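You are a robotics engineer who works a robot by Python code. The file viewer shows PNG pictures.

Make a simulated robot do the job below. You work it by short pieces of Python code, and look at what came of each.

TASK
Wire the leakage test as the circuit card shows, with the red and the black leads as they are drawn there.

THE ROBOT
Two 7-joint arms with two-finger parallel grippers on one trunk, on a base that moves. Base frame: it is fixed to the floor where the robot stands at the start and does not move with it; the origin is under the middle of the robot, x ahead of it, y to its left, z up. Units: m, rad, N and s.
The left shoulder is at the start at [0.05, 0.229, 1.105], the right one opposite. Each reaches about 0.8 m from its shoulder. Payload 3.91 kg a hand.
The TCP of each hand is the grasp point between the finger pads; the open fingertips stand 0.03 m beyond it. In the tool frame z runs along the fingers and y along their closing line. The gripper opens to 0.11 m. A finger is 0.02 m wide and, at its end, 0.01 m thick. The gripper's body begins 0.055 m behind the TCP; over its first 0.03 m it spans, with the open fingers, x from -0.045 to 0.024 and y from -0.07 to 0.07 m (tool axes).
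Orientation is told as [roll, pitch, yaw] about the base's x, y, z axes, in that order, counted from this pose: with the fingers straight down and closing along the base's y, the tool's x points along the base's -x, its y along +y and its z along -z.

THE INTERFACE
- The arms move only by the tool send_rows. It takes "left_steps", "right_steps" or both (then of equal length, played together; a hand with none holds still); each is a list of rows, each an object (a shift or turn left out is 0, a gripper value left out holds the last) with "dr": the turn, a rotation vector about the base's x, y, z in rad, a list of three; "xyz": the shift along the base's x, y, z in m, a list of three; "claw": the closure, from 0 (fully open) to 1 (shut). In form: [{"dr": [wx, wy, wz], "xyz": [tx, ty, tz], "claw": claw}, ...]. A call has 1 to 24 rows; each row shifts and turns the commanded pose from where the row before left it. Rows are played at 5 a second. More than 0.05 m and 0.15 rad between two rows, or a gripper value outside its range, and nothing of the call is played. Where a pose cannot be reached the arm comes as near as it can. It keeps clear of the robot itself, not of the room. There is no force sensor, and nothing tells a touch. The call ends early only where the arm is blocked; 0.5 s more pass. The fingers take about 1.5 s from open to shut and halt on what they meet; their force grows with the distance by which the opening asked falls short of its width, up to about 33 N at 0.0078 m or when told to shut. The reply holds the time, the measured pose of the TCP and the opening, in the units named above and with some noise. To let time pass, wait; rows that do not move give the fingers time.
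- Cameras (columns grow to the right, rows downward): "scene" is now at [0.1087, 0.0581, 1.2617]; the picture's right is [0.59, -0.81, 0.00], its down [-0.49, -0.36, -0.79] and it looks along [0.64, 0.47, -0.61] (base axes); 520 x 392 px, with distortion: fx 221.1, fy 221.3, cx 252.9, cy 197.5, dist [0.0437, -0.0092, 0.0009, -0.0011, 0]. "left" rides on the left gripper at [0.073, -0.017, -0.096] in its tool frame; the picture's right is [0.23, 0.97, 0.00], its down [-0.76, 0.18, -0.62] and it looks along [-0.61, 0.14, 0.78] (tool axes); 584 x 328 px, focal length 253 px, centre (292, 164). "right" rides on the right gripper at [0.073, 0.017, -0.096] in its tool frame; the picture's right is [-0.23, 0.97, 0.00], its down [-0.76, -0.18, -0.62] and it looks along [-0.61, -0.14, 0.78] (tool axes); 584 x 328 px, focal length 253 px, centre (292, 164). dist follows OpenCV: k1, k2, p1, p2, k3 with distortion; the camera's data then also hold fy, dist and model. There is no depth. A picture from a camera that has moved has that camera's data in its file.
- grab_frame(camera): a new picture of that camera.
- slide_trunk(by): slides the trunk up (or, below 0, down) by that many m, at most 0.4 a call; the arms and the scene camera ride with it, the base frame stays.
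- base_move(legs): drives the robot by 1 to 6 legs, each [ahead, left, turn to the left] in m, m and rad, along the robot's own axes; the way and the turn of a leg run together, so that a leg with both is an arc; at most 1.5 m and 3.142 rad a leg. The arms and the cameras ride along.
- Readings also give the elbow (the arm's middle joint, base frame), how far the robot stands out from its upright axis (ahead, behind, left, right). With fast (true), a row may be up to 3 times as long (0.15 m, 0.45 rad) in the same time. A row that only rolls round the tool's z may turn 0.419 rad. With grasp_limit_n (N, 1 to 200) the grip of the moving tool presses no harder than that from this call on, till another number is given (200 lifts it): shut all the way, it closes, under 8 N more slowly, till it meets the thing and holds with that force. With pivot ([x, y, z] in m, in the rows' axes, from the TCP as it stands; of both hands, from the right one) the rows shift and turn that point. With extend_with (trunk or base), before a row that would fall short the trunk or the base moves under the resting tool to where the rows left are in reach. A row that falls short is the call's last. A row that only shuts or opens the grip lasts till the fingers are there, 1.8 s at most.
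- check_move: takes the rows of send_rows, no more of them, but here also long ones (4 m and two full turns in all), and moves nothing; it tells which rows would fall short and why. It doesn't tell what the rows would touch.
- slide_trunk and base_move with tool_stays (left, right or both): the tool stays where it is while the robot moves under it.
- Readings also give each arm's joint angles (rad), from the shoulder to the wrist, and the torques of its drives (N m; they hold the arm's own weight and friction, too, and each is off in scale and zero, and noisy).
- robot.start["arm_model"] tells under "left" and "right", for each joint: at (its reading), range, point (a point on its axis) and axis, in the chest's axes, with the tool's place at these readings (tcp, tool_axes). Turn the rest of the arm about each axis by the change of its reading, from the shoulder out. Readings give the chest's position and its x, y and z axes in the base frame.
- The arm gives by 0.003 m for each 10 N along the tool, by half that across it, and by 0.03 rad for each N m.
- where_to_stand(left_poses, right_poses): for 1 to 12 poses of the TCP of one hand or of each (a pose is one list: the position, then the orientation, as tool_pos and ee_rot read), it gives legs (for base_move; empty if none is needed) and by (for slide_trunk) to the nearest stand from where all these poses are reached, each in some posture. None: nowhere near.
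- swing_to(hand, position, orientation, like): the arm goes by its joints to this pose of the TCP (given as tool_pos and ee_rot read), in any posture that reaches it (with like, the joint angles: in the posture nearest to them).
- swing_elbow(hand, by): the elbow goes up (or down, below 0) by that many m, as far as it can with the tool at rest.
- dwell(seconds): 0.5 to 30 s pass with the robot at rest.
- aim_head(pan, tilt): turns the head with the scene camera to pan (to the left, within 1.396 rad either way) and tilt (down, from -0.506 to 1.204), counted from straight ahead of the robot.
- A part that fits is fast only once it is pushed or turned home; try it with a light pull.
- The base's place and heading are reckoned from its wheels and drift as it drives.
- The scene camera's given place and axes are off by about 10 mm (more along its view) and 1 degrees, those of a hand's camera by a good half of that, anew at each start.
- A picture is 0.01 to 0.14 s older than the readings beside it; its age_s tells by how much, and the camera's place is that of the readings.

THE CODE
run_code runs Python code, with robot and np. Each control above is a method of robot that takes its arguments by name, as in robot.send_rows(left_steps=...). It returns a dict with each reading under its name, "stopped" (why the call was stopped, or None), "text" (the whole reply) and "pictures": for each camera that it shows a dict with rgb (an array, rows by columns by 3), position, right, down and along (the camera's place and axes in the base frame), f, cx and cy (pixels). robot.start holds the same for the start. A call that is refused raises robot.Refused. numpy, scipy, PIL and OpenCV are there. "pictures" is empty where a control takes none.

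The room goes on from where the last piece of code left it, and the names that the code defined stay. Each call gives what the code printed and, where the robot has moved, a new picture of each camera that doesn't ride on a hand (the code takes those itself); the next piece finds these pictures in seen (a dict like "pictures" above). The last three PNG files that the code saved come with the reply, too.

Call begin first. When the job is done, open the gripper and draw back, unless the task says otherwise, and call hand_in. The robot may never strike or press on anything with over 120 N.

Request:
begin()

```text
The code runs in /workdir/runs/start0.
time_s: 0.0
left_tool_pos: [0.1969, 0.67, 1.0663]
left_ee_rot: [-0.001, 0.0, 0.001]
left_width: 0.1101
left_joint angles: [1.85, 0.51, 1.23, 1.422, 1.353, 1.799, 1.143]
left_joint torques: [8.8, -2.86, -5.98, -1.26, -0.04, -0.03, -0.05]
left_elbow: [0.3004, 0.3938, 1.186]
right_tool_pos: [0.3524, 0.0083, 1.033]
right_ee_rot: [-0.001, 0.0, 0.0]
right_width: 0.1099
right_joint angles: [1.754, 0.251, -1.375, 1.838, -1.332, 1.752, -1.515]
right_joint torques: [10.82, 0.28, 4.93, -2.14, -0.01, -0.05, 0.11]
right_elbow: [0.3503, -0.2886, 1.1657]
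trunk travel left (down, up): [-0.325, 0.178]
robot x, y, heading: [0.0005, 0.0022, -0.001]
stands out: [0.413, 0.295, 0.74, 0.342]
chest position: [-0.0001, 0.0007, 1.1048]
chest axes: [[1.0, 0.0, 0.0], [0.0, 1.0, 0.0], [0.0, 0.0, 1.0]]
head pan, tilt: [0.632, 0.66]
at 0 s; pictures: scene
```

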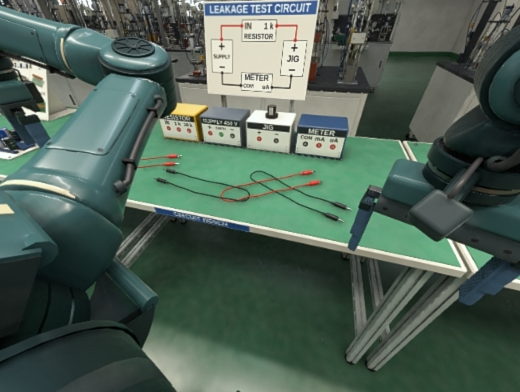

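```python
from PIL import Image
import cv2, json
print(robot.start.keys())
print(robot.start['arm_model'])
print(robot.start['text'])
def save(p,name,s=2,crop=None):
    im=Image.fromarray(p['rgb'])
    if crop: im=im.crop(crop)
    im=im.resize((int(im.width*s),int(im.height*s)),Image.LANCZOS); im.save(name)
r=robot.grab_frame(camera='scene'); print(r.keys()); p=r['pictures']['scene']; print({k:v for k,v in p.items() if k!='rgb'})
save(p,'a.png',5,(130,0,390,240))
for c in ['left','right']:
    p=robot.grab_frame(camera=c)['pictures'][c]; save(p,c+'.png',2);print({k:v for k,v in p.items() if k!='rgb'})
```

```text
dict_keys(['stopped', 'text', 'time_s', 'left_tool_pos', 'left_ee_rot', 'left_width', 'left_joint angles', 'left_joint torques', 'left_elbow', 'right_tool_pos', 'right_ee_rot', 'right_width', 'right_joint angles', 'right_joint torques', 'right_elbow', 'trunk travel left (down, up)', 'robot x, y, heading', 'stands out', 'chest position', 'chest axes', 'head pan, tilt', 'pictures', 'arm_model'])
{'left': {'at': [1.85092, 0.50964, 1.23116, 1.42157, 1.3535, 1.79943, 1.14354], 'range': [[-1.15192, 2.96706], [-0.40143, 2.56563], [-2.56563, 2.56563], [0.03491, 2.51327], [-2.86234, 2.86234], [-2.00713, 2.00713], [-3.00197, 3.00197]], 'point': [[0.05, 0.1646, 0.0], [0.05, 0.229, 0.0], [0.128, 0.2744, 0.0224], [0.2994, 0.3967, 0.0787], [0.2788, 0.489, 0.1046], [0.1965, 0.6698, 0.1509], [0.1965, 0.6698, 0.0959]], 'axis': [[0.0, -1.0, 0.0], [-0.2765, 0.0, 0.961], [-0.8389, -0.4879, -0.2413], [-0.1044, -0.2909, 0.9511], [0.4036, -0.8864, -0.2268], [-0.9101, -0.4144, 0.0], [0.0001, -0.0001, 1.0]], 'slides': [False, False, False, False, False, False, False], 'tcp': [0.1964, 0.6698, -0.0391], 'tool_axes': [[-1.0, -0.0001, 0.0001], [-0.0001, 1.0, 0.0001], [-0.0001, 0.0001, -1.0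]]}, 'right': {'at': [1.75493, 0.25168, -1.37514, 1.83853, -1.33134, 1.75161, -1.5146], 'range': [[-1.15192, 2.96706], [-0.40143, 2.56563], [-2.56563, 2.56563], [0.03491, 2.51327], [-2.86234, 2.86234], [-2.00713, 2.00713], [-3.00197, 3.00197]], 'point': [[0.05, -0.1646, 0.0], [0.05, -0.229, 0.0], [0.1385, -0.2522, 0.0165], [0.3493, -0.2872, 0.0597], [0.3635, -0.1927, 0.0817], [0.3523, 0.0077, 0.1185], [0.3523, 0.0077, 0.0635]], 'axis': [[0.0, -1.0, 0.0], [0.183, 0.0, -0.9831], [0.9521, -0.249, 0.1773], [-0.2271, -0.1882, 0.9555], [-0.0546, 0.9821, 0.1805], [-0.9985, -0.0555, -0.0001], [0.0, 0.0007, -1.0]], 'slides': [False, False, False, False, False, False, False], 'tcp': [0.3523, 0.0078, -0.0715], 'tool_axes': [[-1.0, 0.0006, 0.0], [0.0006, 1.0, 0.0007], [0.0, 0.0007, -1.0]]}}
time_s: 0.0
left_tool_pos: [0.1969, 0.67, 1.0663]
left_ee_rot: [-0.001, 0.0, 0.001]
left_width: 0.1101
left_joint angles: [1.85, 0.51, 1.23, 1.422, 1.353, 1.799, 1.143]
left_joint torques: [8.8, -2.86, -5.98, -1.26, -0.04, -0.03, -0.05]
left_elbow: [0.3004, 0.3938, 1.186]
right_tool_pos: [0.3524, 0.0083, 1.033]
right_ee_rot: [-0.001, 0.0, 0.0]
right_width: 0.1099
right_joint angles: [1.754, 0.251, -1.375, 1.838, -1.332, 1.752, -1.515]
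right_joint torques: [10.82, 0.28, 4.93, -2.14, -0.01, -0.05, 0.11]
right_elbow: [0.3503, -0.2886, 1.1657]
trunk travel left (down, up): [-0.325, 0.178]
robot x, y, heading: [0.0005, 0.0022, -0.001]
stands out: [0.413, 0.295, 0.74, 0.342]
chest position: [-0.0001, 0.0007, 1.1048]
chest axes: [[1.0, 0.0, 0.0], [0.0, 1.0, 0.0], [0.0, 0.0, 1.0]]
head pan, tilt: [0.632, 0.66]
dict_keys(['stopped', 'text', 'taken', 'pictures'])
{'position': array([0.1087, 0.0581, 1.2617]), 'right': array([ 0.5911, -0.8066,  0.    ]), 'down': array([-0.4942, -0.3621, -0.7904]), 'along': array([ 0.6375,  0.4671, -0.6126]), 'f': 221.1, 'cx': 252.9, 'cy': 197.5, 'fy': 221.3, 'dist': array([ 0.0437, -0.0092,  0.0009, -0.0011,  0.    ]), 'model': 'radial', 'age_s': 0.041}
{'position': array([0.122 , 0.6526, 1.1606]), 'right': array([-2.290e-01,  9.734e-01, -2.000e-04]), 'down': array([0.7608, 0.1791, 0.6236]), 'along': array([ 0.6071,  0.1426, -0.7817]), 'f': 253.3, 'cx': 292.0, 'cy': 164.0, 'age_s': 0.033}
{'position': array([0.2781, 0.0243, 1.1285]), 'right': array([0.2284, 0.9736, 0.0013]), 'down': array([ 0.7613, -0.1795,  0.6232]), 'along': array([ 0.6069, -0.1413, -0.7821]), 'f': 253.3, 'cx': 292.0, 'cy': 164.0, 'age_s': 0.027}
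at 0 s; pictures: a.png, left.png, right.png
```

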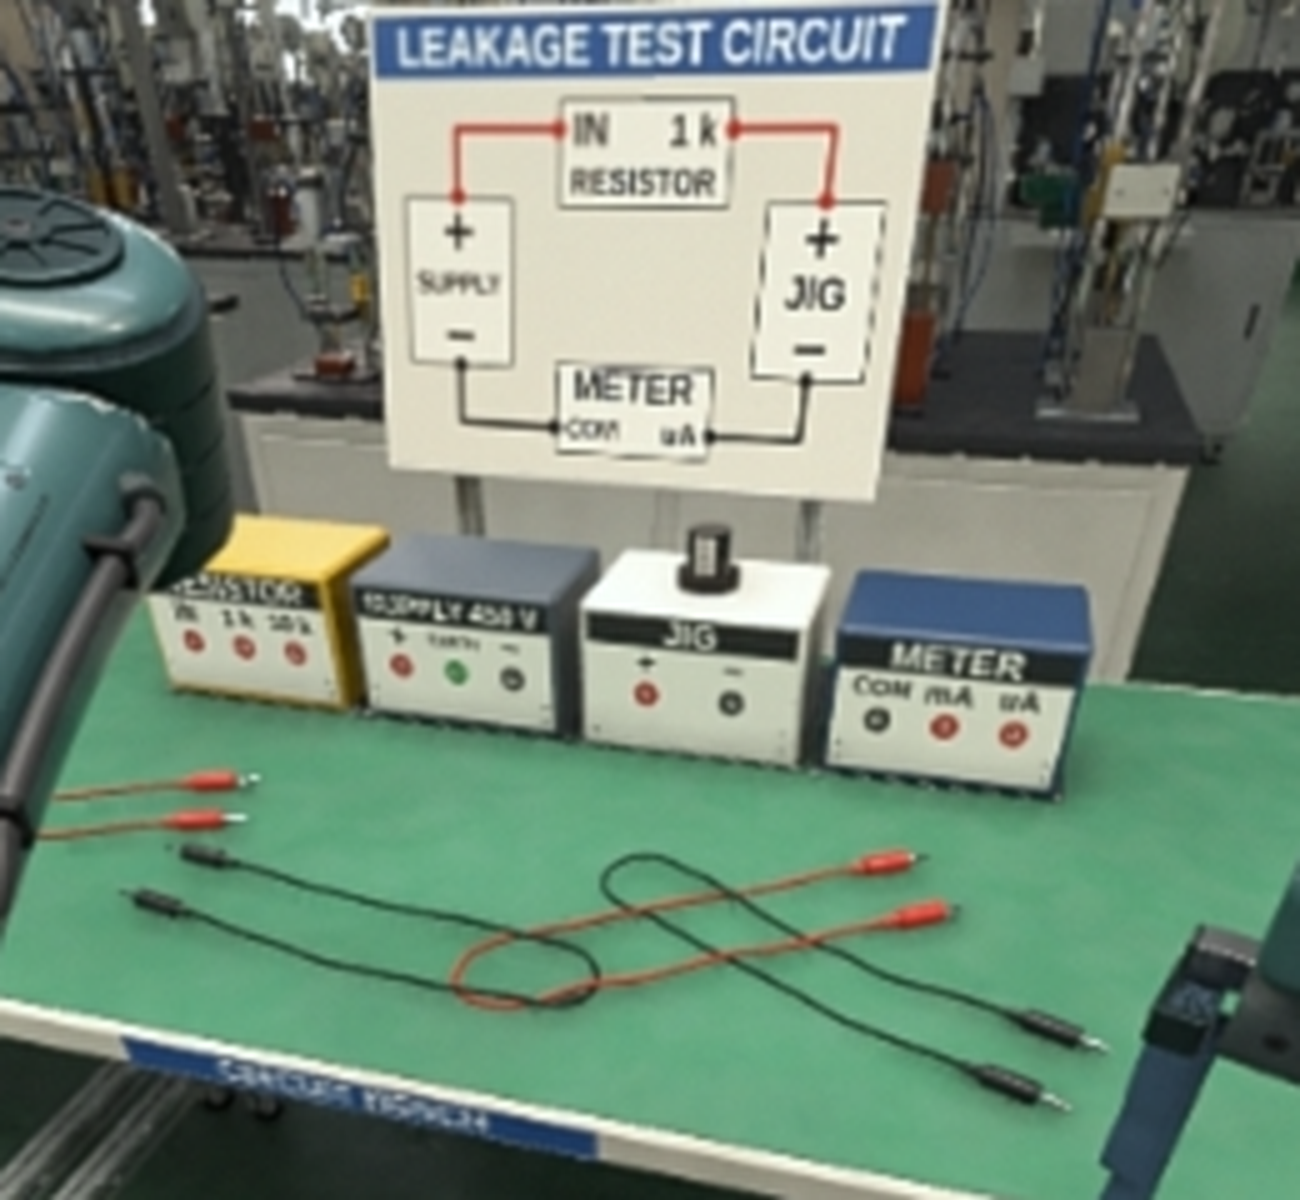

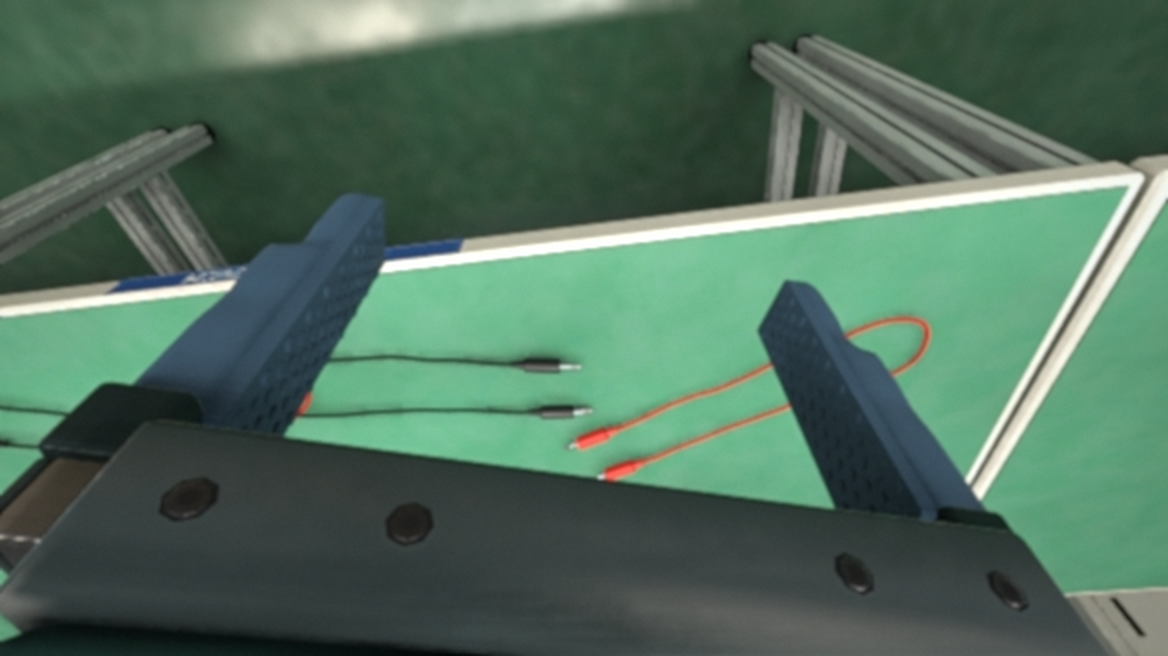

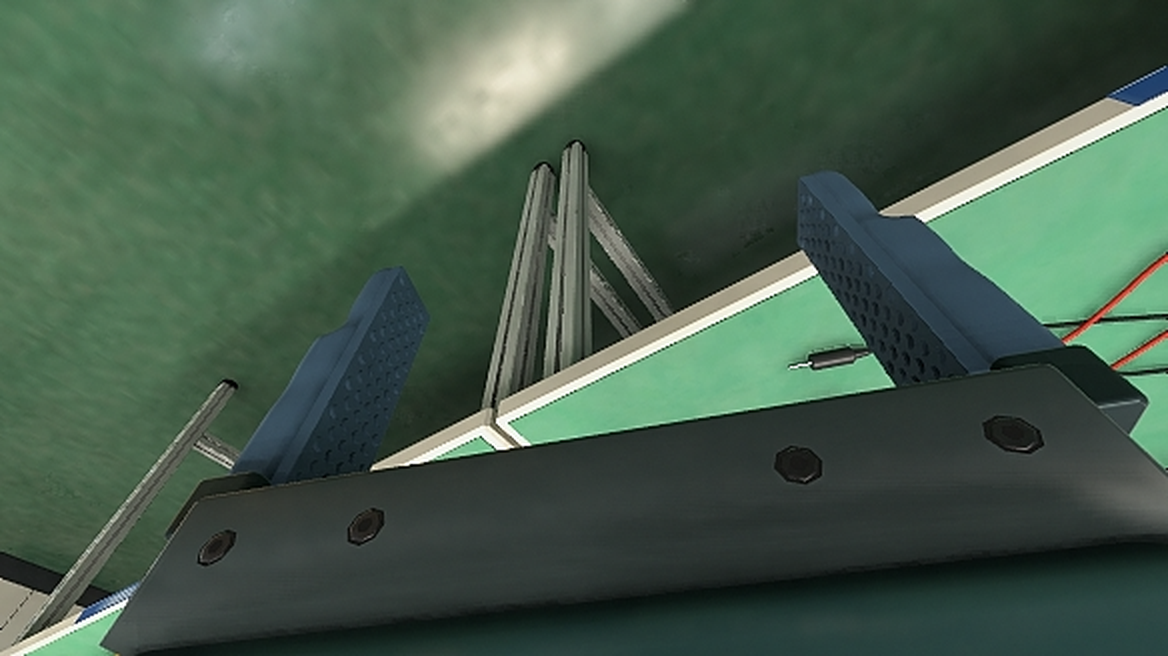

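```python
from scipy.spatial.transform import Rotation as Rot
np.set_printoptions(precision=4,suppress=True,linewidth=150)
def grab(c): return robot.grab_frame(camera=c)['pictures'][c]
def Kmat(p): return np.array([[p['f'],0,p['cx']],[0,p.get('fy',p['f']),p['cy']],[0,0,1.]])
def Rc(p):
    M=np.array([p['right'],p['down'],p['along']]).T
    u,_,v=np.linalg.svd(M); return u@v
def ray(p,u,v):
    if 'dist' in p:
        x,y=cv2.undistortPoints(np.array([[[u,v]]],float),Kmat(p),np.array(p['dist'],float))[0,0]
    else: x,y=(u-p['cx'])/p['f'],(v-p['cy'])/p['f']
    d=Rc(p)@np.array([x,y,1.]); return np.array(p['position'],float),d/np.linalg.norm(d)
def proj(p,X):
    X=np.atleast_2d(X); Xc=(X-p['position'])@Rc(p)
    o=cv2.projectPoints(Xc,np.zeros(3),np.zeros(3),Kmat(p),np.array(p.get('dist',np.zeros(5)),float))[0][:,0]
    return o if len(o)>1 else o[0]
def onz(p,u,v,z):
    o,d=ray(p,u,v); return o+d*(z-o[2])/d[2]
def tri(obs):
    A=np.zeros((3,3));b=np.zeros(3);rs=[ray(*o) for o in obs]
    for o,d in rs:
        M=np.eye(3)-np.outer(d,d);A+=M;b+=M@o
    X=np.linalg.solve(A,b)
    return X,[float(np.linalg.norm(np.cross(X-o,d))) for o,d in rs]
S0=grab('scene');L0=grab('left');R0=grab('right')
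def sc(x,y): return (S0,130+x/5-.4,y/5-.4)
print(tri([sc(158,903),(L0,542/2,365/2)]))
print(tri([sc(203,856),(L0,557/2,412/2)]))
print(tri([sc(197,820),(L0,592/2,438/2)]))
print(tri([sc(212,781),(L0,620/2,470/2)]))
print(tri([sc(1010,1083),(R0,832/2,357/2)]))
```

```text
(array([0.4323, 0.6867, 0.837 ]), [0.00783552921580446, 0.007835529215804637])
(array([0.489 , 0.7117, 0.8375]), [0.007996303109541228, 0.007996303109541395])
(array([0.5162, 0.7529, 0.8404]), [0.008595592498999499, 0.008595592498999398])
(array([0.5629, 0.7953, 0.8397]), [0.009462126668148784, 0.009462126668148678])
(array([0.5314, 0.1342, 0.8934]), [0.010081006622568384, 0.01008100662256808])
at 0 s; pictures: none, as the robot has not moved
```

```python
z=0.835
for n,(x,y) in dict(e1=(0,1000),e2=(950,1195),resL=(170,690),resR=(340,708),supL=(370,712),supR=(560,735),jigL=(585,742),jigR=(800,765),metL=(825,770),metR=(1055,797),b1=(1010,1083),b2=(1050,1030),r1=(920,914),r2=(885,863)).items():
    print(n,onz(*sc(x,y),z))
for u,v in [(0,314),(600,243),(1135,182)]: print(onz(L0,u/2,v/2,z))
for u,v in [(500,420),(1168,105)]: print(onz(R0,u/2,v/2,z))
print(onz(S0,463,270,z),onz(S0,405,140,z))
save(S0,'a.png',2.5)
```

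```text
e1 [0.3208 0.6828 0.835 ]
e2 [0.5158 0.147  0.835 ]
resL [0.6772 1.0023 0.835 ]
resR [0.7455 0.8435 0.835 ]
supL [0.7558 0.8148 0.835 ]
supR [0.8221 0.6433 0.835 ]
jigL [0.824  0.6167 0.835 ]
jigR [0.8964 0.4417 0.835 ]
metL [0.9006 0.4201 0.835 ]
metR [0.9659 0.248  0.835 ]
b1 [0.6149 0.153  0.835 ]
b2 [0.6744 0.1508 0.835 ]
r1 [0.7448 0.265  0.835 ]
r2 [0.7925 0.3137 0.835 ]
[0.4685 0.2513 0.835 ]
[0.2955 0.7053 0.835 ]
[0.169  1.0419 0.835 ]
[ 0.5883 -0.1228  0.835 ]
[0.427  0.3192 0.835 ]
[ 0.616  -0.1354  0.835 ] [1.3177 0.073  0.835 ]
at 0 s; pictures: a.png
```

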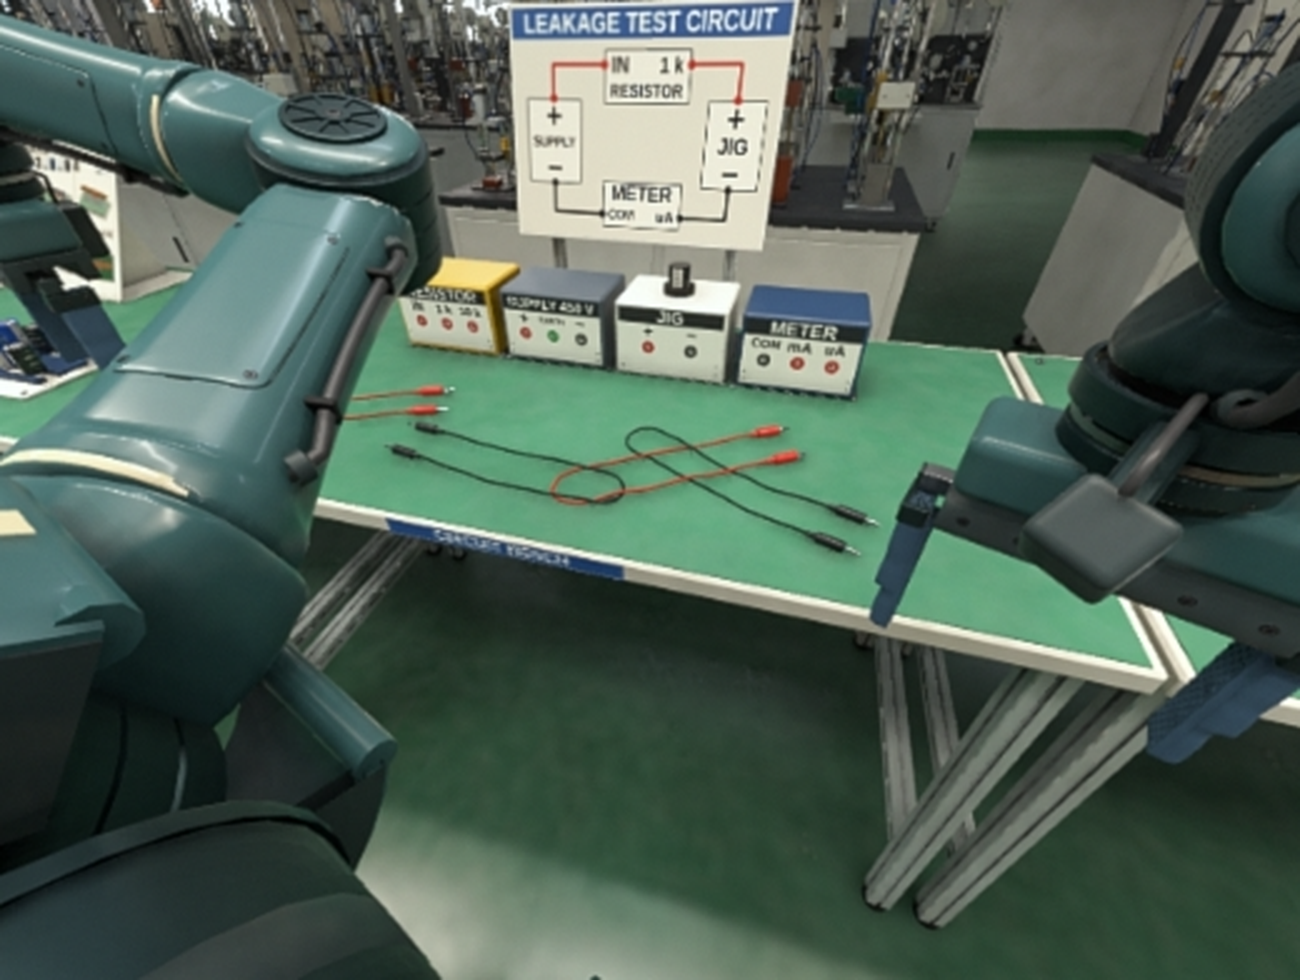

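```python
R_0=np.diag([-1.,1,-1])
def eul2R(e): return Rot.from_euler('xyz',e).as_matrix()@R_0
def R2eul(R): return Rot.from_matrix(R@R_0.T).as_euler('xyz')
r=robot.send_rows(left_steps=[{'xyz':[0.01,-0.03,0]}]*10)
print(r['text'])
r=robot.aim_head(pan=0.3,tilt=1.2); print(r['pictures'].keys())
save(grab('scene'),'a.png',2)
r=robot.aim_head(pan=1.2,tilt=0.6)
save(grab('scene'),'b.png',2)
```

```text
time_s: 2.5
left_tool_pos: [0.2885, 0.3904, 1.0668]
left_ee_rot: [0.001, 0.0, 0.001]
left_width: 0.1101
left_joint angles: [1.621, -0.412, 1.065, 2.155, 1.22, 1.974, 1.312]
left_joint torques: [11.61, 0.65, -4.71, -2.02, -0.08, 0.04, -0.04]
left_elbow: [0.3415, 0.1216, 1.1335]
left hand out of reach, approached as far as the arm can: row 10 (row 10: the arm would meet the other arm; short by 0.023 m and 0.0 rad)
right_tool_pos: [0.3522, 0.0083, 1.0328]
right_ee_rot: [-0.001, 0.0, 0.0]
right_width: 0.1099
right_joint angles: [1.751, 0.253, -1.379, 1.841, -1.337, 1.747, -1.513]
right_joint torques: [11.08, 0.73, 4.98, -2.06, 0.02, -0.03, 0.14]
right_elbow: [0.349, -0.2866, 1.1675]
left joints allow a turn about the tool's z of: [4.189, -1.571]
trunk travel left (down, up): [-0.325, 0.178]
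robot x, y, heading: [0.0005, 0.0022, -0.001]
stands out: [0.413, 0.295, 0.46, 0.342]
chest position: [0.0006, -0.0008, 1.1074]
chest axes: [[1.0, 0.0, 0.0], [0.0, 1.0, 0.0], [0.0, 0.0, 1.0]]
head pan, tilt: [0.632, 0.66]
dict_keys([])
at 5 s; pictures: scene, a.png, b.png
```

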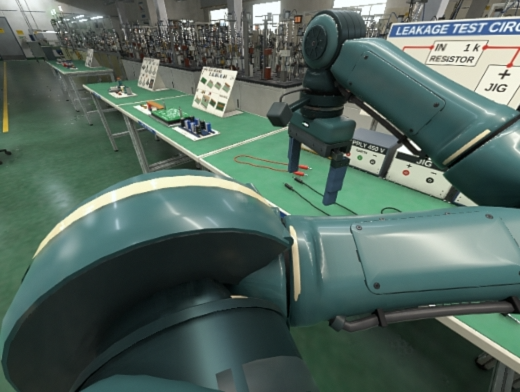

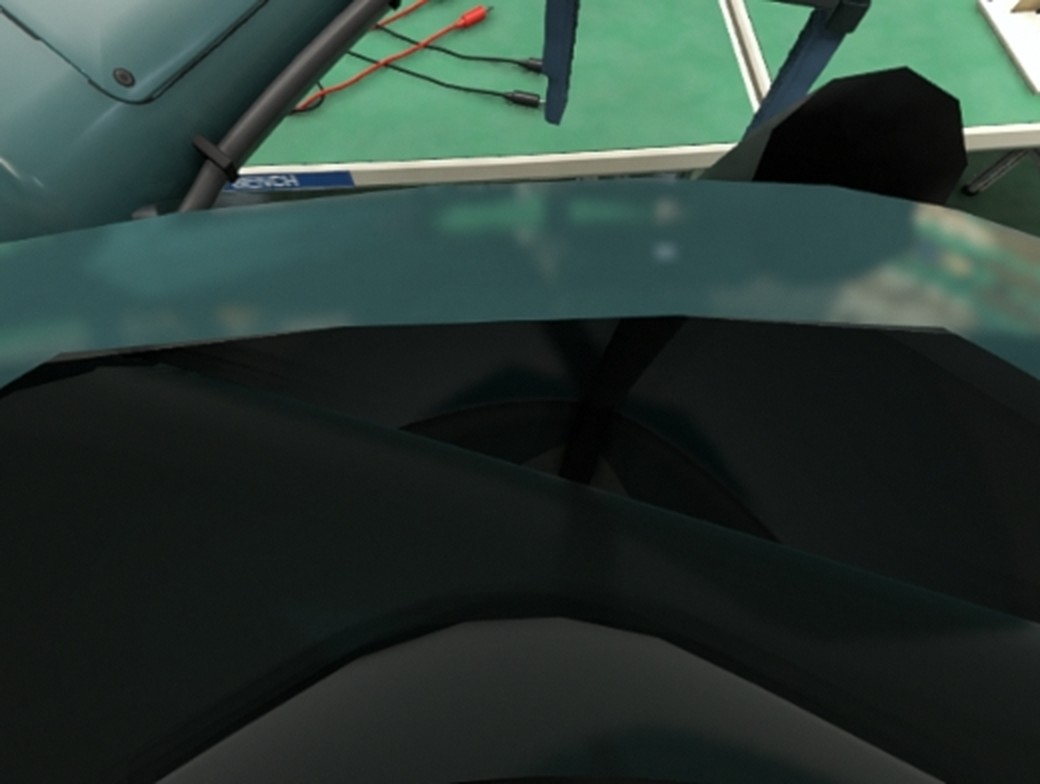

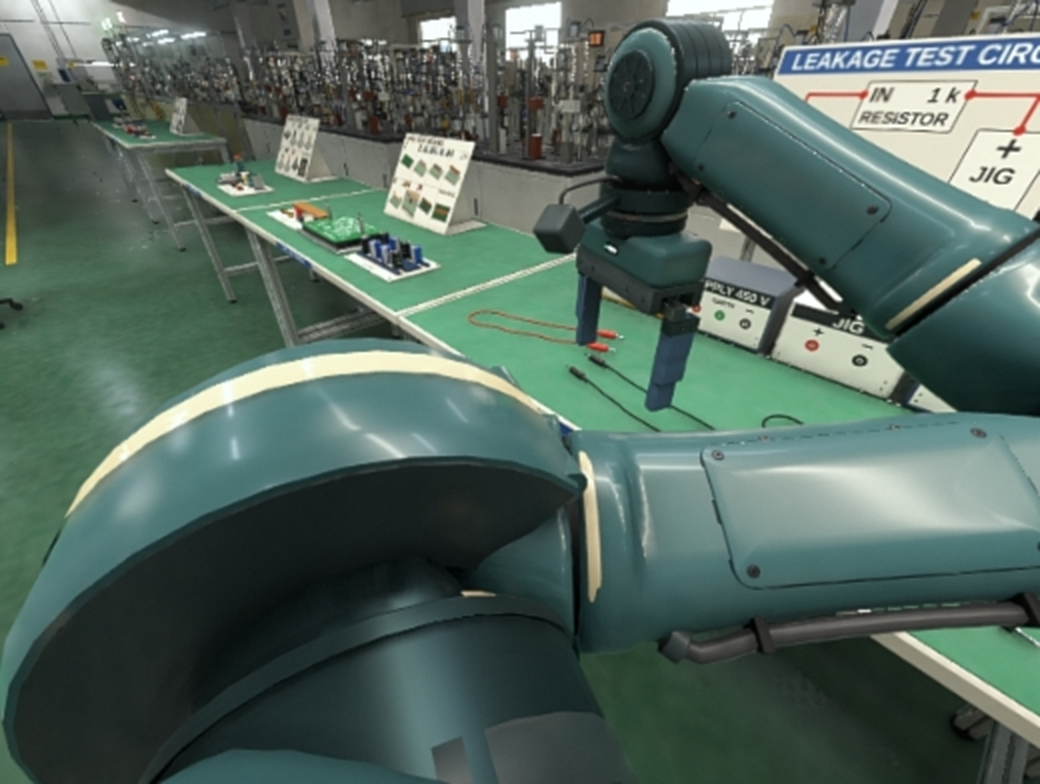

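```python
AM=robot.start['arm_model']
def fk(h,q,full=False):
    m=AM[h];R=np.eye(3);t=np.zeros(3);pts=[]
    for i in range(7):
        a=np.array(m['axis'][i]);a=a/np.linalg.norm(a);p=np.array(m['point'][i])
        pts.append(R@p+t)
        Ri=Rot.from_rotvec(a*(q[i]-m['at'][i])).as_matrix()
        t=t+R@(p-Ri@p);R=R@Ri
    P=R@np.array(m['tcp'])+t;Rt=R@np.array(m['tool_axes']).T
    return (P,Rt,np.array(pts)) if full else (P,Rt)
ST=r
print(fk('left',r['left_joint angles'])[0]+r['chest position'],r['left_tool_pos'])
print(fk('left',r['right_joint angles'],True))
r=robot.aim_head(pan=0,tilt=0.66)
r=robot.send_rows(left_steps=[{'xyz':[-0.005,0.02,0]}]*8,right_steps=[{'xyz':[0.0,-0.025,0.005]}]*8)
print(r['text'])
```

```text
[0.2895 0.3896 1.0664] [0.2887, 0.3907, 1.0671]
(array([ 0.3527, -0.0077, -0.074 ]), array([[-1.    , -0.003 ,  0.0009],
       [-0.003 ,  1.    , -0.0015],
       [-0.0009, -0.0015, -1.    ]]), array([[ 0.05  ,  0.1646,  0.    ],
       [ 0.05  ,  0.229 ,  0.    ],
       [ 0.1386,  0.2523,  0.0161],
       [ 0.3495,  0.2877,  0.0583],
       [ 0.3637,  0.1931,  0.0799],
       [ 0.3526, -0.0074,  0.116 ],
       [ 0.3526, -0.0074,  0.061 ]]))
time_s: 9.3
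left_tool_pos: [0.2483, 0.551, 1.0643]
left_ee_rot: [-0.003, 0.0, 0.001]
left_width: 0.1101
left_joint angles: [1.874, 0.07, 1.311, 1.819, 1.215, 1.717, 1.185]
left_joint torques: [10.27, -2.05, -6.15, -1.86, 0.02, -0.13, -0.05]
left_elbow: [0.3417, 0.2699, 1.2022]
right_tool_pos: [0.3523, -0.194, 1.0735]
right_ee_rot: [0.004, 0.001, 0.001]
right_width: 0.1099
right_joint angles: [1.878, 0.906, -1.375, 2.087, -1.175, 1.843, -1.883]
right_joint torques: [9.47, -2.29, 4.19, -3.23, 0.05, 0.0, 0.14]
right_elbow: [0.2485, -0.4614, 1.1741]
left joints allow a turn about the tool's z of: [5.061, -1.745]
right joints allow a turn about the tool's z of: [5.061, -1.047]
trunk travel left (down, up): [-0.325, 0.178]
robot x, y, heading: [0.0005, 0.0022, -0.001]
stands out: [0.409, 0.295, 0.621, 0.524]
chest position: [0.0007, -0.0008, 1.1072]
chest axes: [[1.0, 0.0, -0.0001], [0.0, 1.0, 0.0], [0.0001, 0.0, 1.0]]
head pan, tilt: [-0.002, 0.66]
at 9 s; pictures: scene
```

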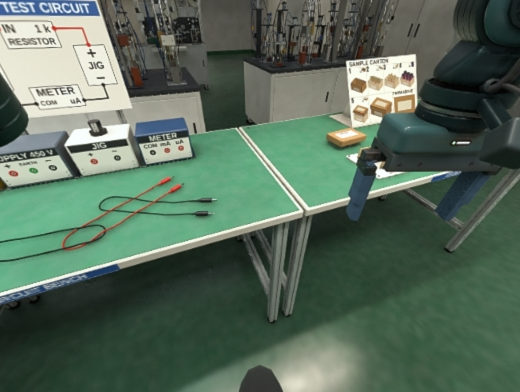

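```python
try:
    r=robot.swing_to(hand='left',position=[0.25,0.40,1.12],orientation=[0,0,0],like=[1.85,1.3,-1.375,2.0,-1.2,1.8,-2.2])
    print(r['text'])
except robot.Refused as e: print(e)
```

```text
time_s: 15.2
left_tool_pos: [0.2494, 0.3999, 1.1196]
left_ee_rot: [0.005, -0.002, -0.001]
left_width: 0.1101
left_joint angles: [0.672, 1.997, -0.129, 2.119, -0.963, 1.854, -2.681]
left_joint torques: [2.87, 8.15, 4.41, -3.61, 0.0, 0.1, -0.03]
left_elbow: [-0.0132, 0.5121, 1.2171]
right_tool_pos: [0.3535, -0.1928, 1.0727]
right_ee_rot: [0.001, 0.002, -0.001]
right_width: 0.1099
right_joint angles: [1.892, 0.899, -1.381, 2.079, -1.168, 1.847, -1.885]
right_joint torques: [8.34, -1.81, 4.23, -2.74, -0.02, -0.04, 0.13]
right_elbow: [0.2433, -0.4575, 1.1743]
trunk travel left (down, up): [-0.325, 0.178]
robot x, y, heading: [0.0005, 0.0022, -0.001]
stands out: [0.398, 0.295, 0.584, 0.522]
chest position: [0.0003, 0.0, 1.1042]
chest axes: [[1.0, 0.0, 0.0], [0.0, 1.0, 0.0], [0.0, 0.0, 1.0]]
head pan, tilt: [-0.002, 0.66]
at 15 s; pictures: scene
```

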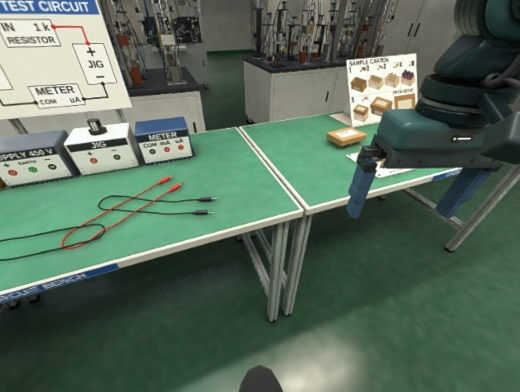

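```python
r=robot.base_move(legs=[[0,0,0.355],[0.0,0.31,0],[0.14,0,0]])
print(r['text'])
S1=grab('scene');L1=grab('left');R1=grab('right')
save(S1,'a.png',2.5);save(L1,'left.png');save(R1,'right.png')
```

```text
time_s: 20.7
left_tool_pos: [0.1198, 0.7933, 1.12]
left_ee_rot: [0.003, 0.002, 0.357]
left_width: 0.1101
left_joint angles: [0.663, 1.997, -0.122, 2.115, -0.962, 1.855, -2.679]
left_joint torques: [2.8, 7.48, 4.61, -2.79, -0.02, -0.07, 0.02]
left_elbow: [-0.1642, 0.8066, 1.2145]
right_tool_pos: [0.4237, 0.2723, 1.0717]
right_ee_rot: [-0.002, -0.001, 0.357]
right_width: 0.1099
right_joint angles: [1.89, 0.899, -1.381, 2.079, -1.168, 1.847, -1.885]
right_joint torques: [8.93, -1.32, 3.97, -3.09, -0.02, -0.06, 0.14]
right_elbow: [0.416, -0.0153, 1.1716]
trunk travel left (down, up): [-0.324, 0.179]
robot x, y, heading: [0.0249, 0.332, 0.361]
stands out: [0.398, 0.295, 0.584, 0.523]
chest position: [0.0248, 0.3301, 1.1034]
chest axes: [[0.9373, 0.3485, -0.0003], [-0.3485, 0.9373, 0.0002], [0.0004, -0.0001, 1.0]]
head pan, tilt: [-0.002, 0.66]
at 21 s; pictures: scene, a.png, left.png, right.png
```

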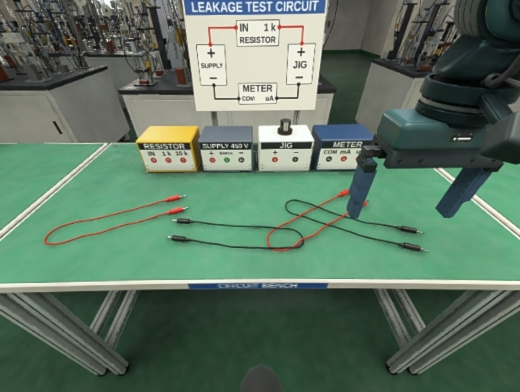

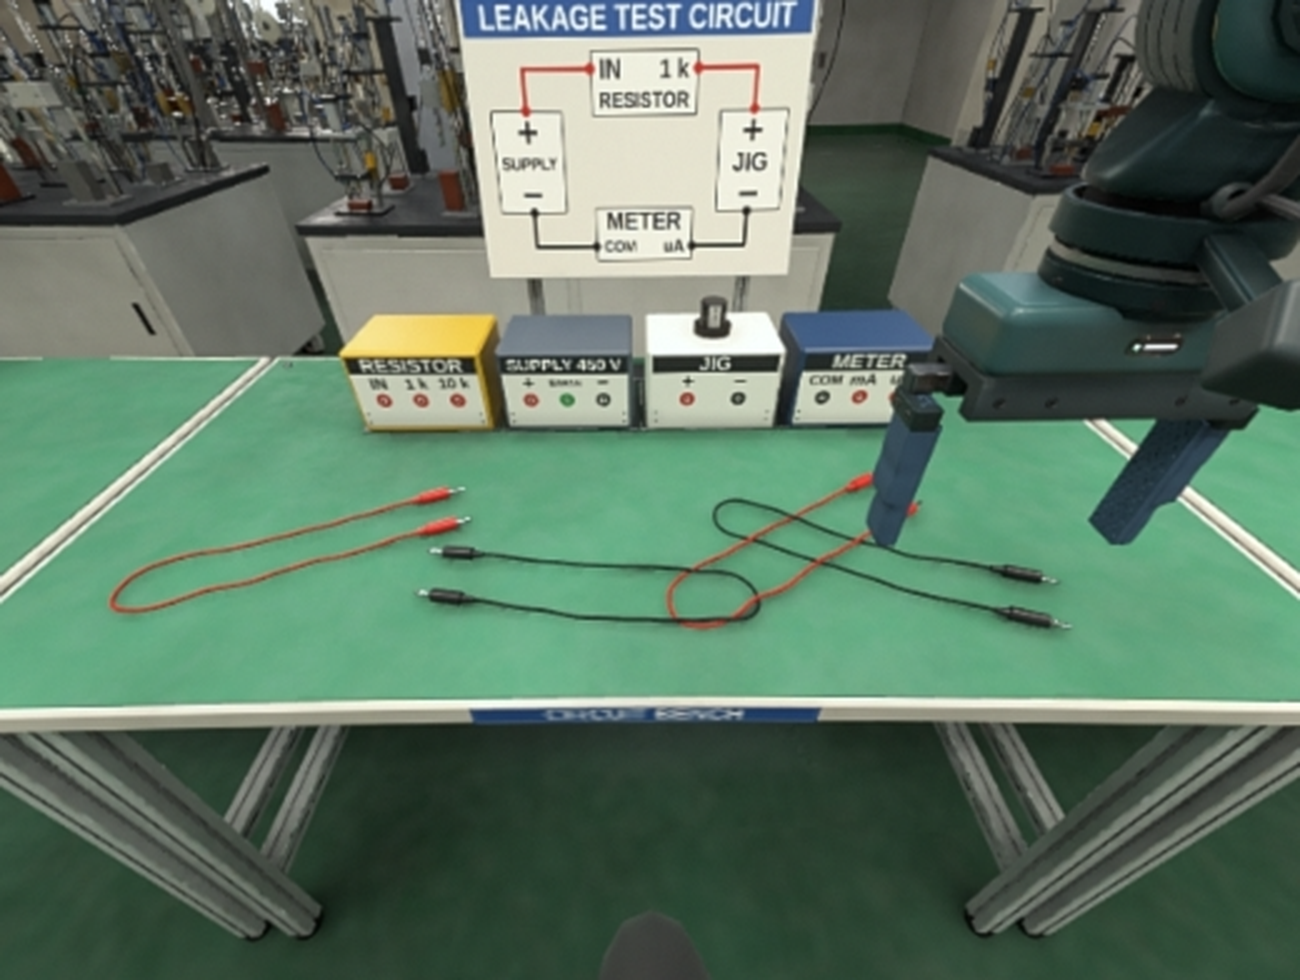

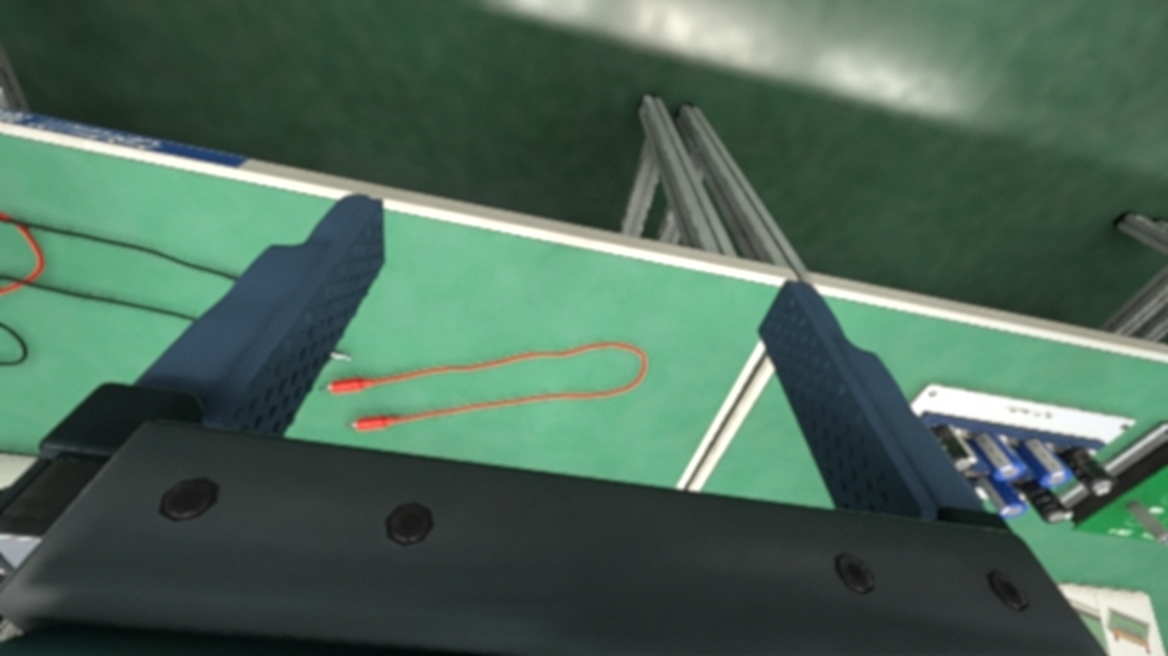

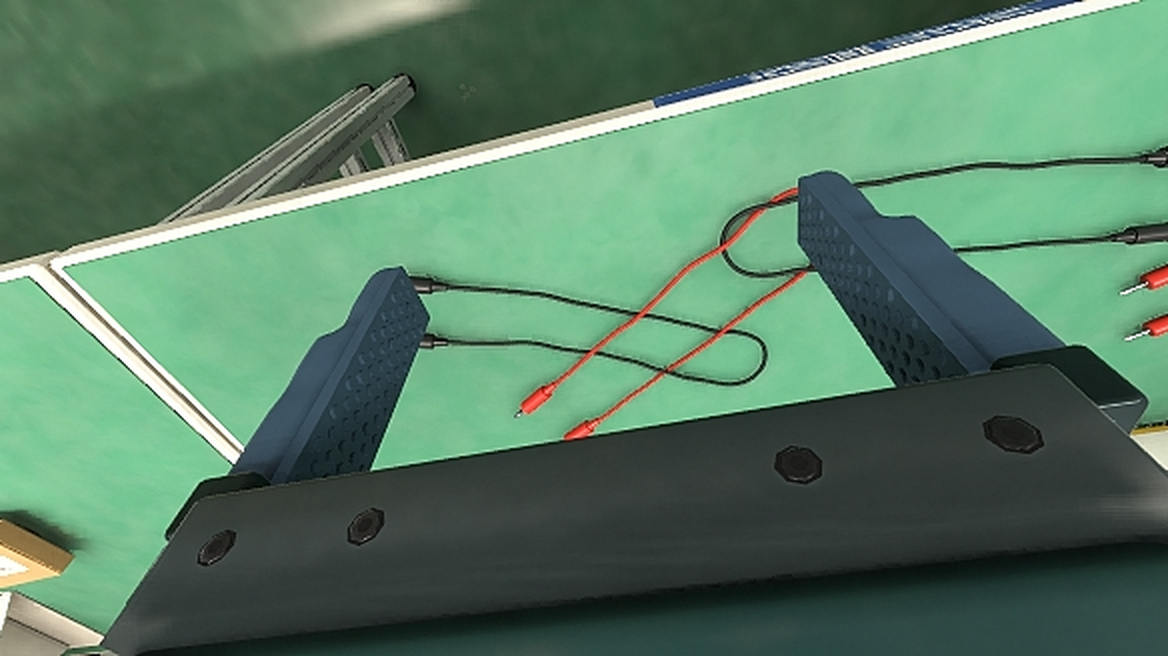

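```python
TH=0.356
RW=Rot.from_euler('z',TH).as_matrix()   # work axes in base
def toW(p): return np.asarray(p)@RW
def toB(p): return np.asarray(p)@RW.T
ST=r
def upd(r):
    global ST
    if 'left_tool_pos' in r: ST=r
    if r.get('stopped'): print('STOPPED',r['stopped'])
    for l in r['text'].split('\n'):
        if 'reach' in l or 'block' in l or 'short' in l: print('!!',l)
    return r
def pose(h,r=None):
    r=r or ST
    return toW(r[h+'_tool_pos']), RW.T@eul2R(r[h+'_ee_rot'])
def ori(yaw,pitch=0,flip=False,roll=0):
    # fingers lean toward the direction yaw by pitch (deg); flip: camera on the leading side
    R=Rot.from_euler('z',yaw,degrees=True).as_matrix()@Rot.from_euler('x',roll,degrees=True).as_matrix()@Rot.from_euler('y',-pitch,degrees=True).as_matrix()@R_0
    return R@np.diag([-1.,-1,1]) if flip else R
def rows_to(P0,R0,P,R,v=0.03,w=0.12,n=None,rv=None):
    d=P-P0
    if rv is None: rv=Rot.from_matrix(R@R0.T).as_rotvec()
    n=n or max(1,int(np.ceil(max(np.linalg.norm(d)/v,np.linalg.norm(rv)/w))))
    return [{'xyz':list(map(float,toB(d/n))),'dr':list(map(float,toB(rv/n)))} for _ in range(n)]
def play(h,rows,**k):
    for i in range(0,len(rows),24):
        r=upd(robot.send_rows(**{h+'_steps':rows[i:i+24]},**k))
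        if r['stopped'] or 'out of reach' in r['text']: return False
    return True
def go(h,P=None,R=None,v=0.03,w=0.12,**k):
    P0,R0=pose(h)
    P=P0 if P is None else np.array(P,float); R=R0 if R is None else R
    return play(h,rows_to(P0,R0,P,R,v,w),**k)
def chk(h,P,R):
    P0,R0=pose(h)
    return robot.check_move(**{h+'_steps':rows_to(P0,R0,np.array(P,float),R,n=12)})['text']
def show(h):
    P,R=pose(h); print(h,P,np.degrees(R2eul(R)).round(1),'w',ST[h+'_width'],'q',ST[h+'_joint angles'],'elbow',toW(ST[h+'_elbow']))
def grabW(c):
    p=dict(grab(c))
    for k in ['position','right','down','along']: p[k]=toW(p[k])
    return p
show('left');show('right');print(toW(ST['chest position']))
print(chk('left',pose('left')[0],ori(-120)))
```

```text
left [0.3888 0.7018 1.12  ] [0.2 0.1 0.1] w 0.1101 q [0.663, 1.997, -0.122, 2.115, -0.962, 1.855, -2.679] elbow [0.1272 0.8133 1.2145]
right [0.492  0.1076 1.0717] [-0.1 -0.1  0.1] w 0.1099 q [1.89, 0.899, -1.381, 2.079, -1.168, 1.847, -1.885] elbow [ 0.3846 -0.1593  1.1716]
[0.1383 0.3008 1.1034]
left hand would fall short: row 3, 4, 5, 6, 7, 8, 9, 10, 11, 12 (row 3: joint 6, 7 at its end (1 is at the shoulder); short by 0.001 m and 0.087 rad; another posture of the arm reaches the last pose; with extend_with the robot looks for a place from which the rows are in reach)
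at 21 s; pictures: scene
```

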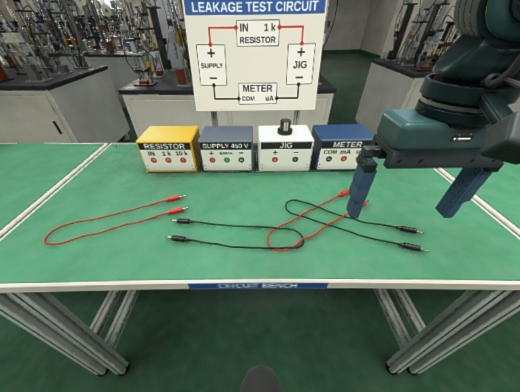

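```python
P0,R0=pose('left')
play('left',rows_to(P0,R0,P0+[0.05,0,0],R0,rv=np.array([0,0,np.radians(235)]),w=0.3*0+0.14))
show('left')
p=grabW('left'); save(p,'left.png'); LB=p
```

```text
left [0.4406 0.7012 1.1192] [   0.1    0.  -125.2] w 0.1101 q [0.305, 2.306, -0.082, 1.981, -0.82, 1.536, 1.206] elbow [0.1464 0.761  1.3071]
at 28 s; pictures: scene, left.png
```

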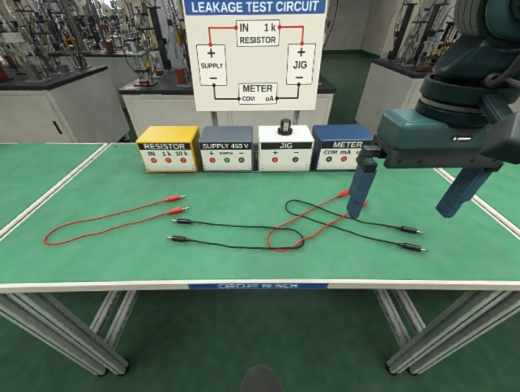

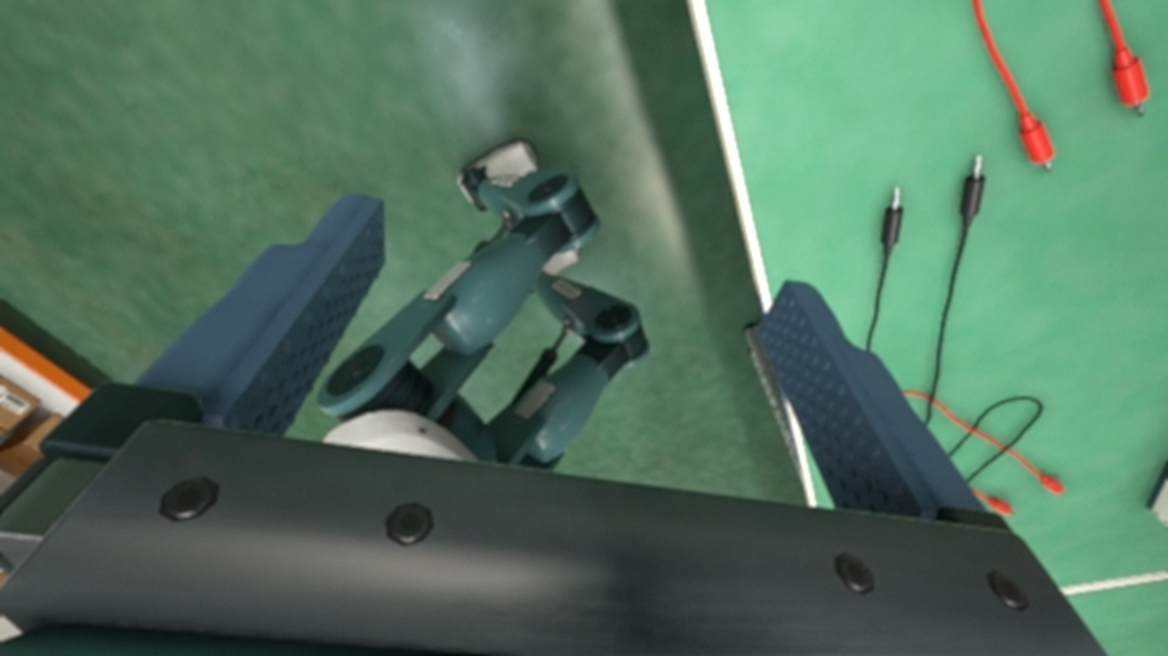

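```python
print(chk('left',[0.42,0.72,1.0],ori(-110,35)))
go('left',[0.42,0.72,1.0],ori(-110,35));show('left')
p=grabW('left')
im=p['rgb'].copy();im=cv2.resize(im,None,fx=2,fy=2,interpolation=cv2.INTER_CUBIC)
c=toW(ST['chest position'])
for dx in [0,0.1,0.2,0.3]:
    for z in [0.4,0.5,0.6,0.7,0.8,0.9,1.0]:
        u=proj(p,np.array([c[0]+dx,c[1],z]))*2
        cv2.circle(im,(int(u[0]),int(u[1])),3,(255,255,0) if z!=0.8 else (255,0,0),-1)
Image.fromarray(im[::-1,::-1]).save('left.png')
```

```text
every row is in reach
left [0.4196 0.7179 1.    ] [   0.1  -35.  -110. ] w 0.1101 q [0.332, 2.016, -0.534, 1.85, -0.621, 1.525, 1.169] elbow [0.1641 0.8137 1.226 ]
at 29 s; pictures: scene, left.png
```

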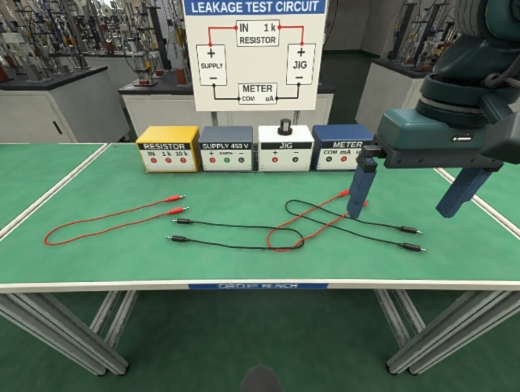

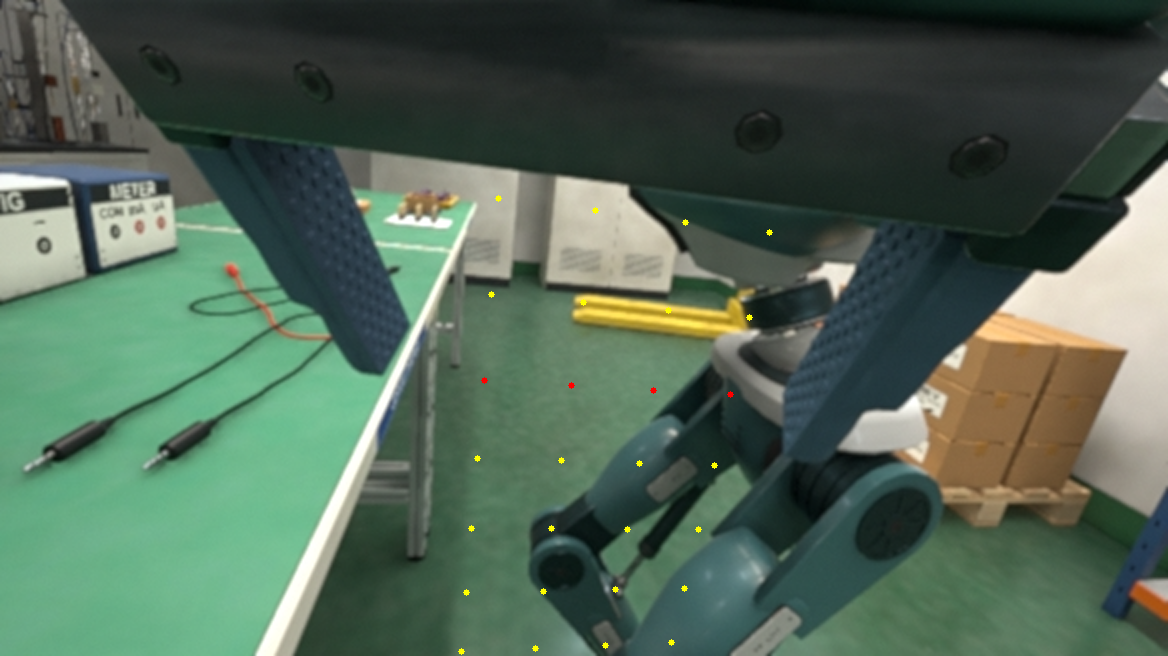

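```python
go('left',[0.44,0.75,1.12],ori(-110,10));show('left')
r=upd(robot.base_move(legs=[[0.16,0,0]]));print(r['text'])
print(toW(ST['chest position']))
print(chk('right',[0.80,0.12,1.0],ori(0,25)))
```

```text
left [0.44   0.7525 1.1195] [  -0.2   -9.9 -109.9] w 0.1101 q [0.288, 2.265, -0.222, 1.768, -0.735, 1.623, 1.239] elbow [0.153  0.7716 1.2944]
time_s: 32.6
left_tool_pos: [0.2994, 0.9132, 1.1191]
left_ee_rot: [-0.004, -0.173, -1.562]
left_width: 0.1101
left_joint angles: [0.29, 2.265, -0.223, 1.768, -0.733, 1.623, 1.239]
left_joint torques: [4.35, 9.98, 5.34, -3.58, 0.11, 0.01, -0.01]
left_elbow: [0.0228, 0.8319, 1.2971]
right_tool_pos: [0.5717, 0.3288, 1.0722]
right_ee_rot: [-0.002, -0.001, 0.355]
right_width: 0.1099
right_joint angles: [1.89, 0.899, -1.381, 2.079, -1.168, 1.847, -1.885]
right_joint torques: [9.14, -1.33, 4.02, -2.82, -0.03, -0.05, 0.08]
right_elbow: [0.5627, 0.0408, 1.1731]
trunk travel left (down, up): [-0.324, 0.179]
robot x, y, heading: [0.1786, 0.3857, 0.356]
stands out: [0.398, 0.295, 0.568, 0.522]
chest position: [0.1743, 0.385, 1.1044]
chest axes: [[0.9375, 0.348, -0.0003], [-0.348, 0.9375, 0.0], [0.0002, 0.0001, 1.0]]
head pan, tilt: [-0.002, 0.66]
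[0.2976 0.3001 1.1044]
every row is in reach
at 33 s; pictures: scene
```

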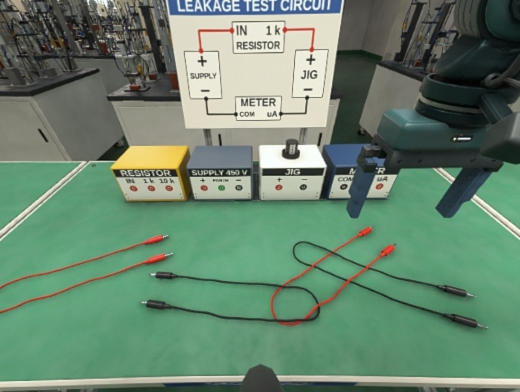

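```python
S2=grabW('scene')
print(tri([(S2,303,187)]+[({**S1,**{k:toW(S1[k]) for k in ['position','right','down','along']}},738/2.5-.3,398/2.5-.3)]))
print(onz(S2,290,200,0.835),onz(S2,260,377,0.835))
def view(p,name,s=2):
    Image.fromarray(p['rgb'][::-1,::-1]).resize((584*s,328*s),Image.LANCZOS).save(name)
def shot(h,settle=0.5):
    upd(robot.dwell(seconds=settle))
    p=grabW(h); p['P'],p['R']=pose(h); p['h']=h; p['q']=np.array(ST[h+'_joint angles']); p['w']=ST[h+'_width']
    return p
go('right',[0.84,0.14,0.97],ori(0,20));show('right')
V=[shot('right')];view(V[-1],'right.png')
p=V[-1];print(p['R'].T@(p['position']-p['P']),p['R'].T@Rc(p))
```

```text
(array([0.9167, 0.163 , 0.9148]), [0.0009028497289499092, 0.0009028497289499794])
[0.9601 0.1851 0.835 ] [0.5297 0.2896 0.835 ]
right [0.8396 0.139  0.9699] [  0.1 -19.9  -0.1] w 0.1099 q [1.66, 0.674, -1.546, 1.689, -1.785, 1.459, -2.115] elbow [ 0.5999 -0.1069  1.1271]
[ 0.075   0.0158 -0.0948] [[-0.2269 -0.7622 -0.6062]
 [ 0.9739 -0.1789 -0.1396]
 [-0.002  -0.6221  0.7829]]
at 35 s; pictures: scene, right.png
```

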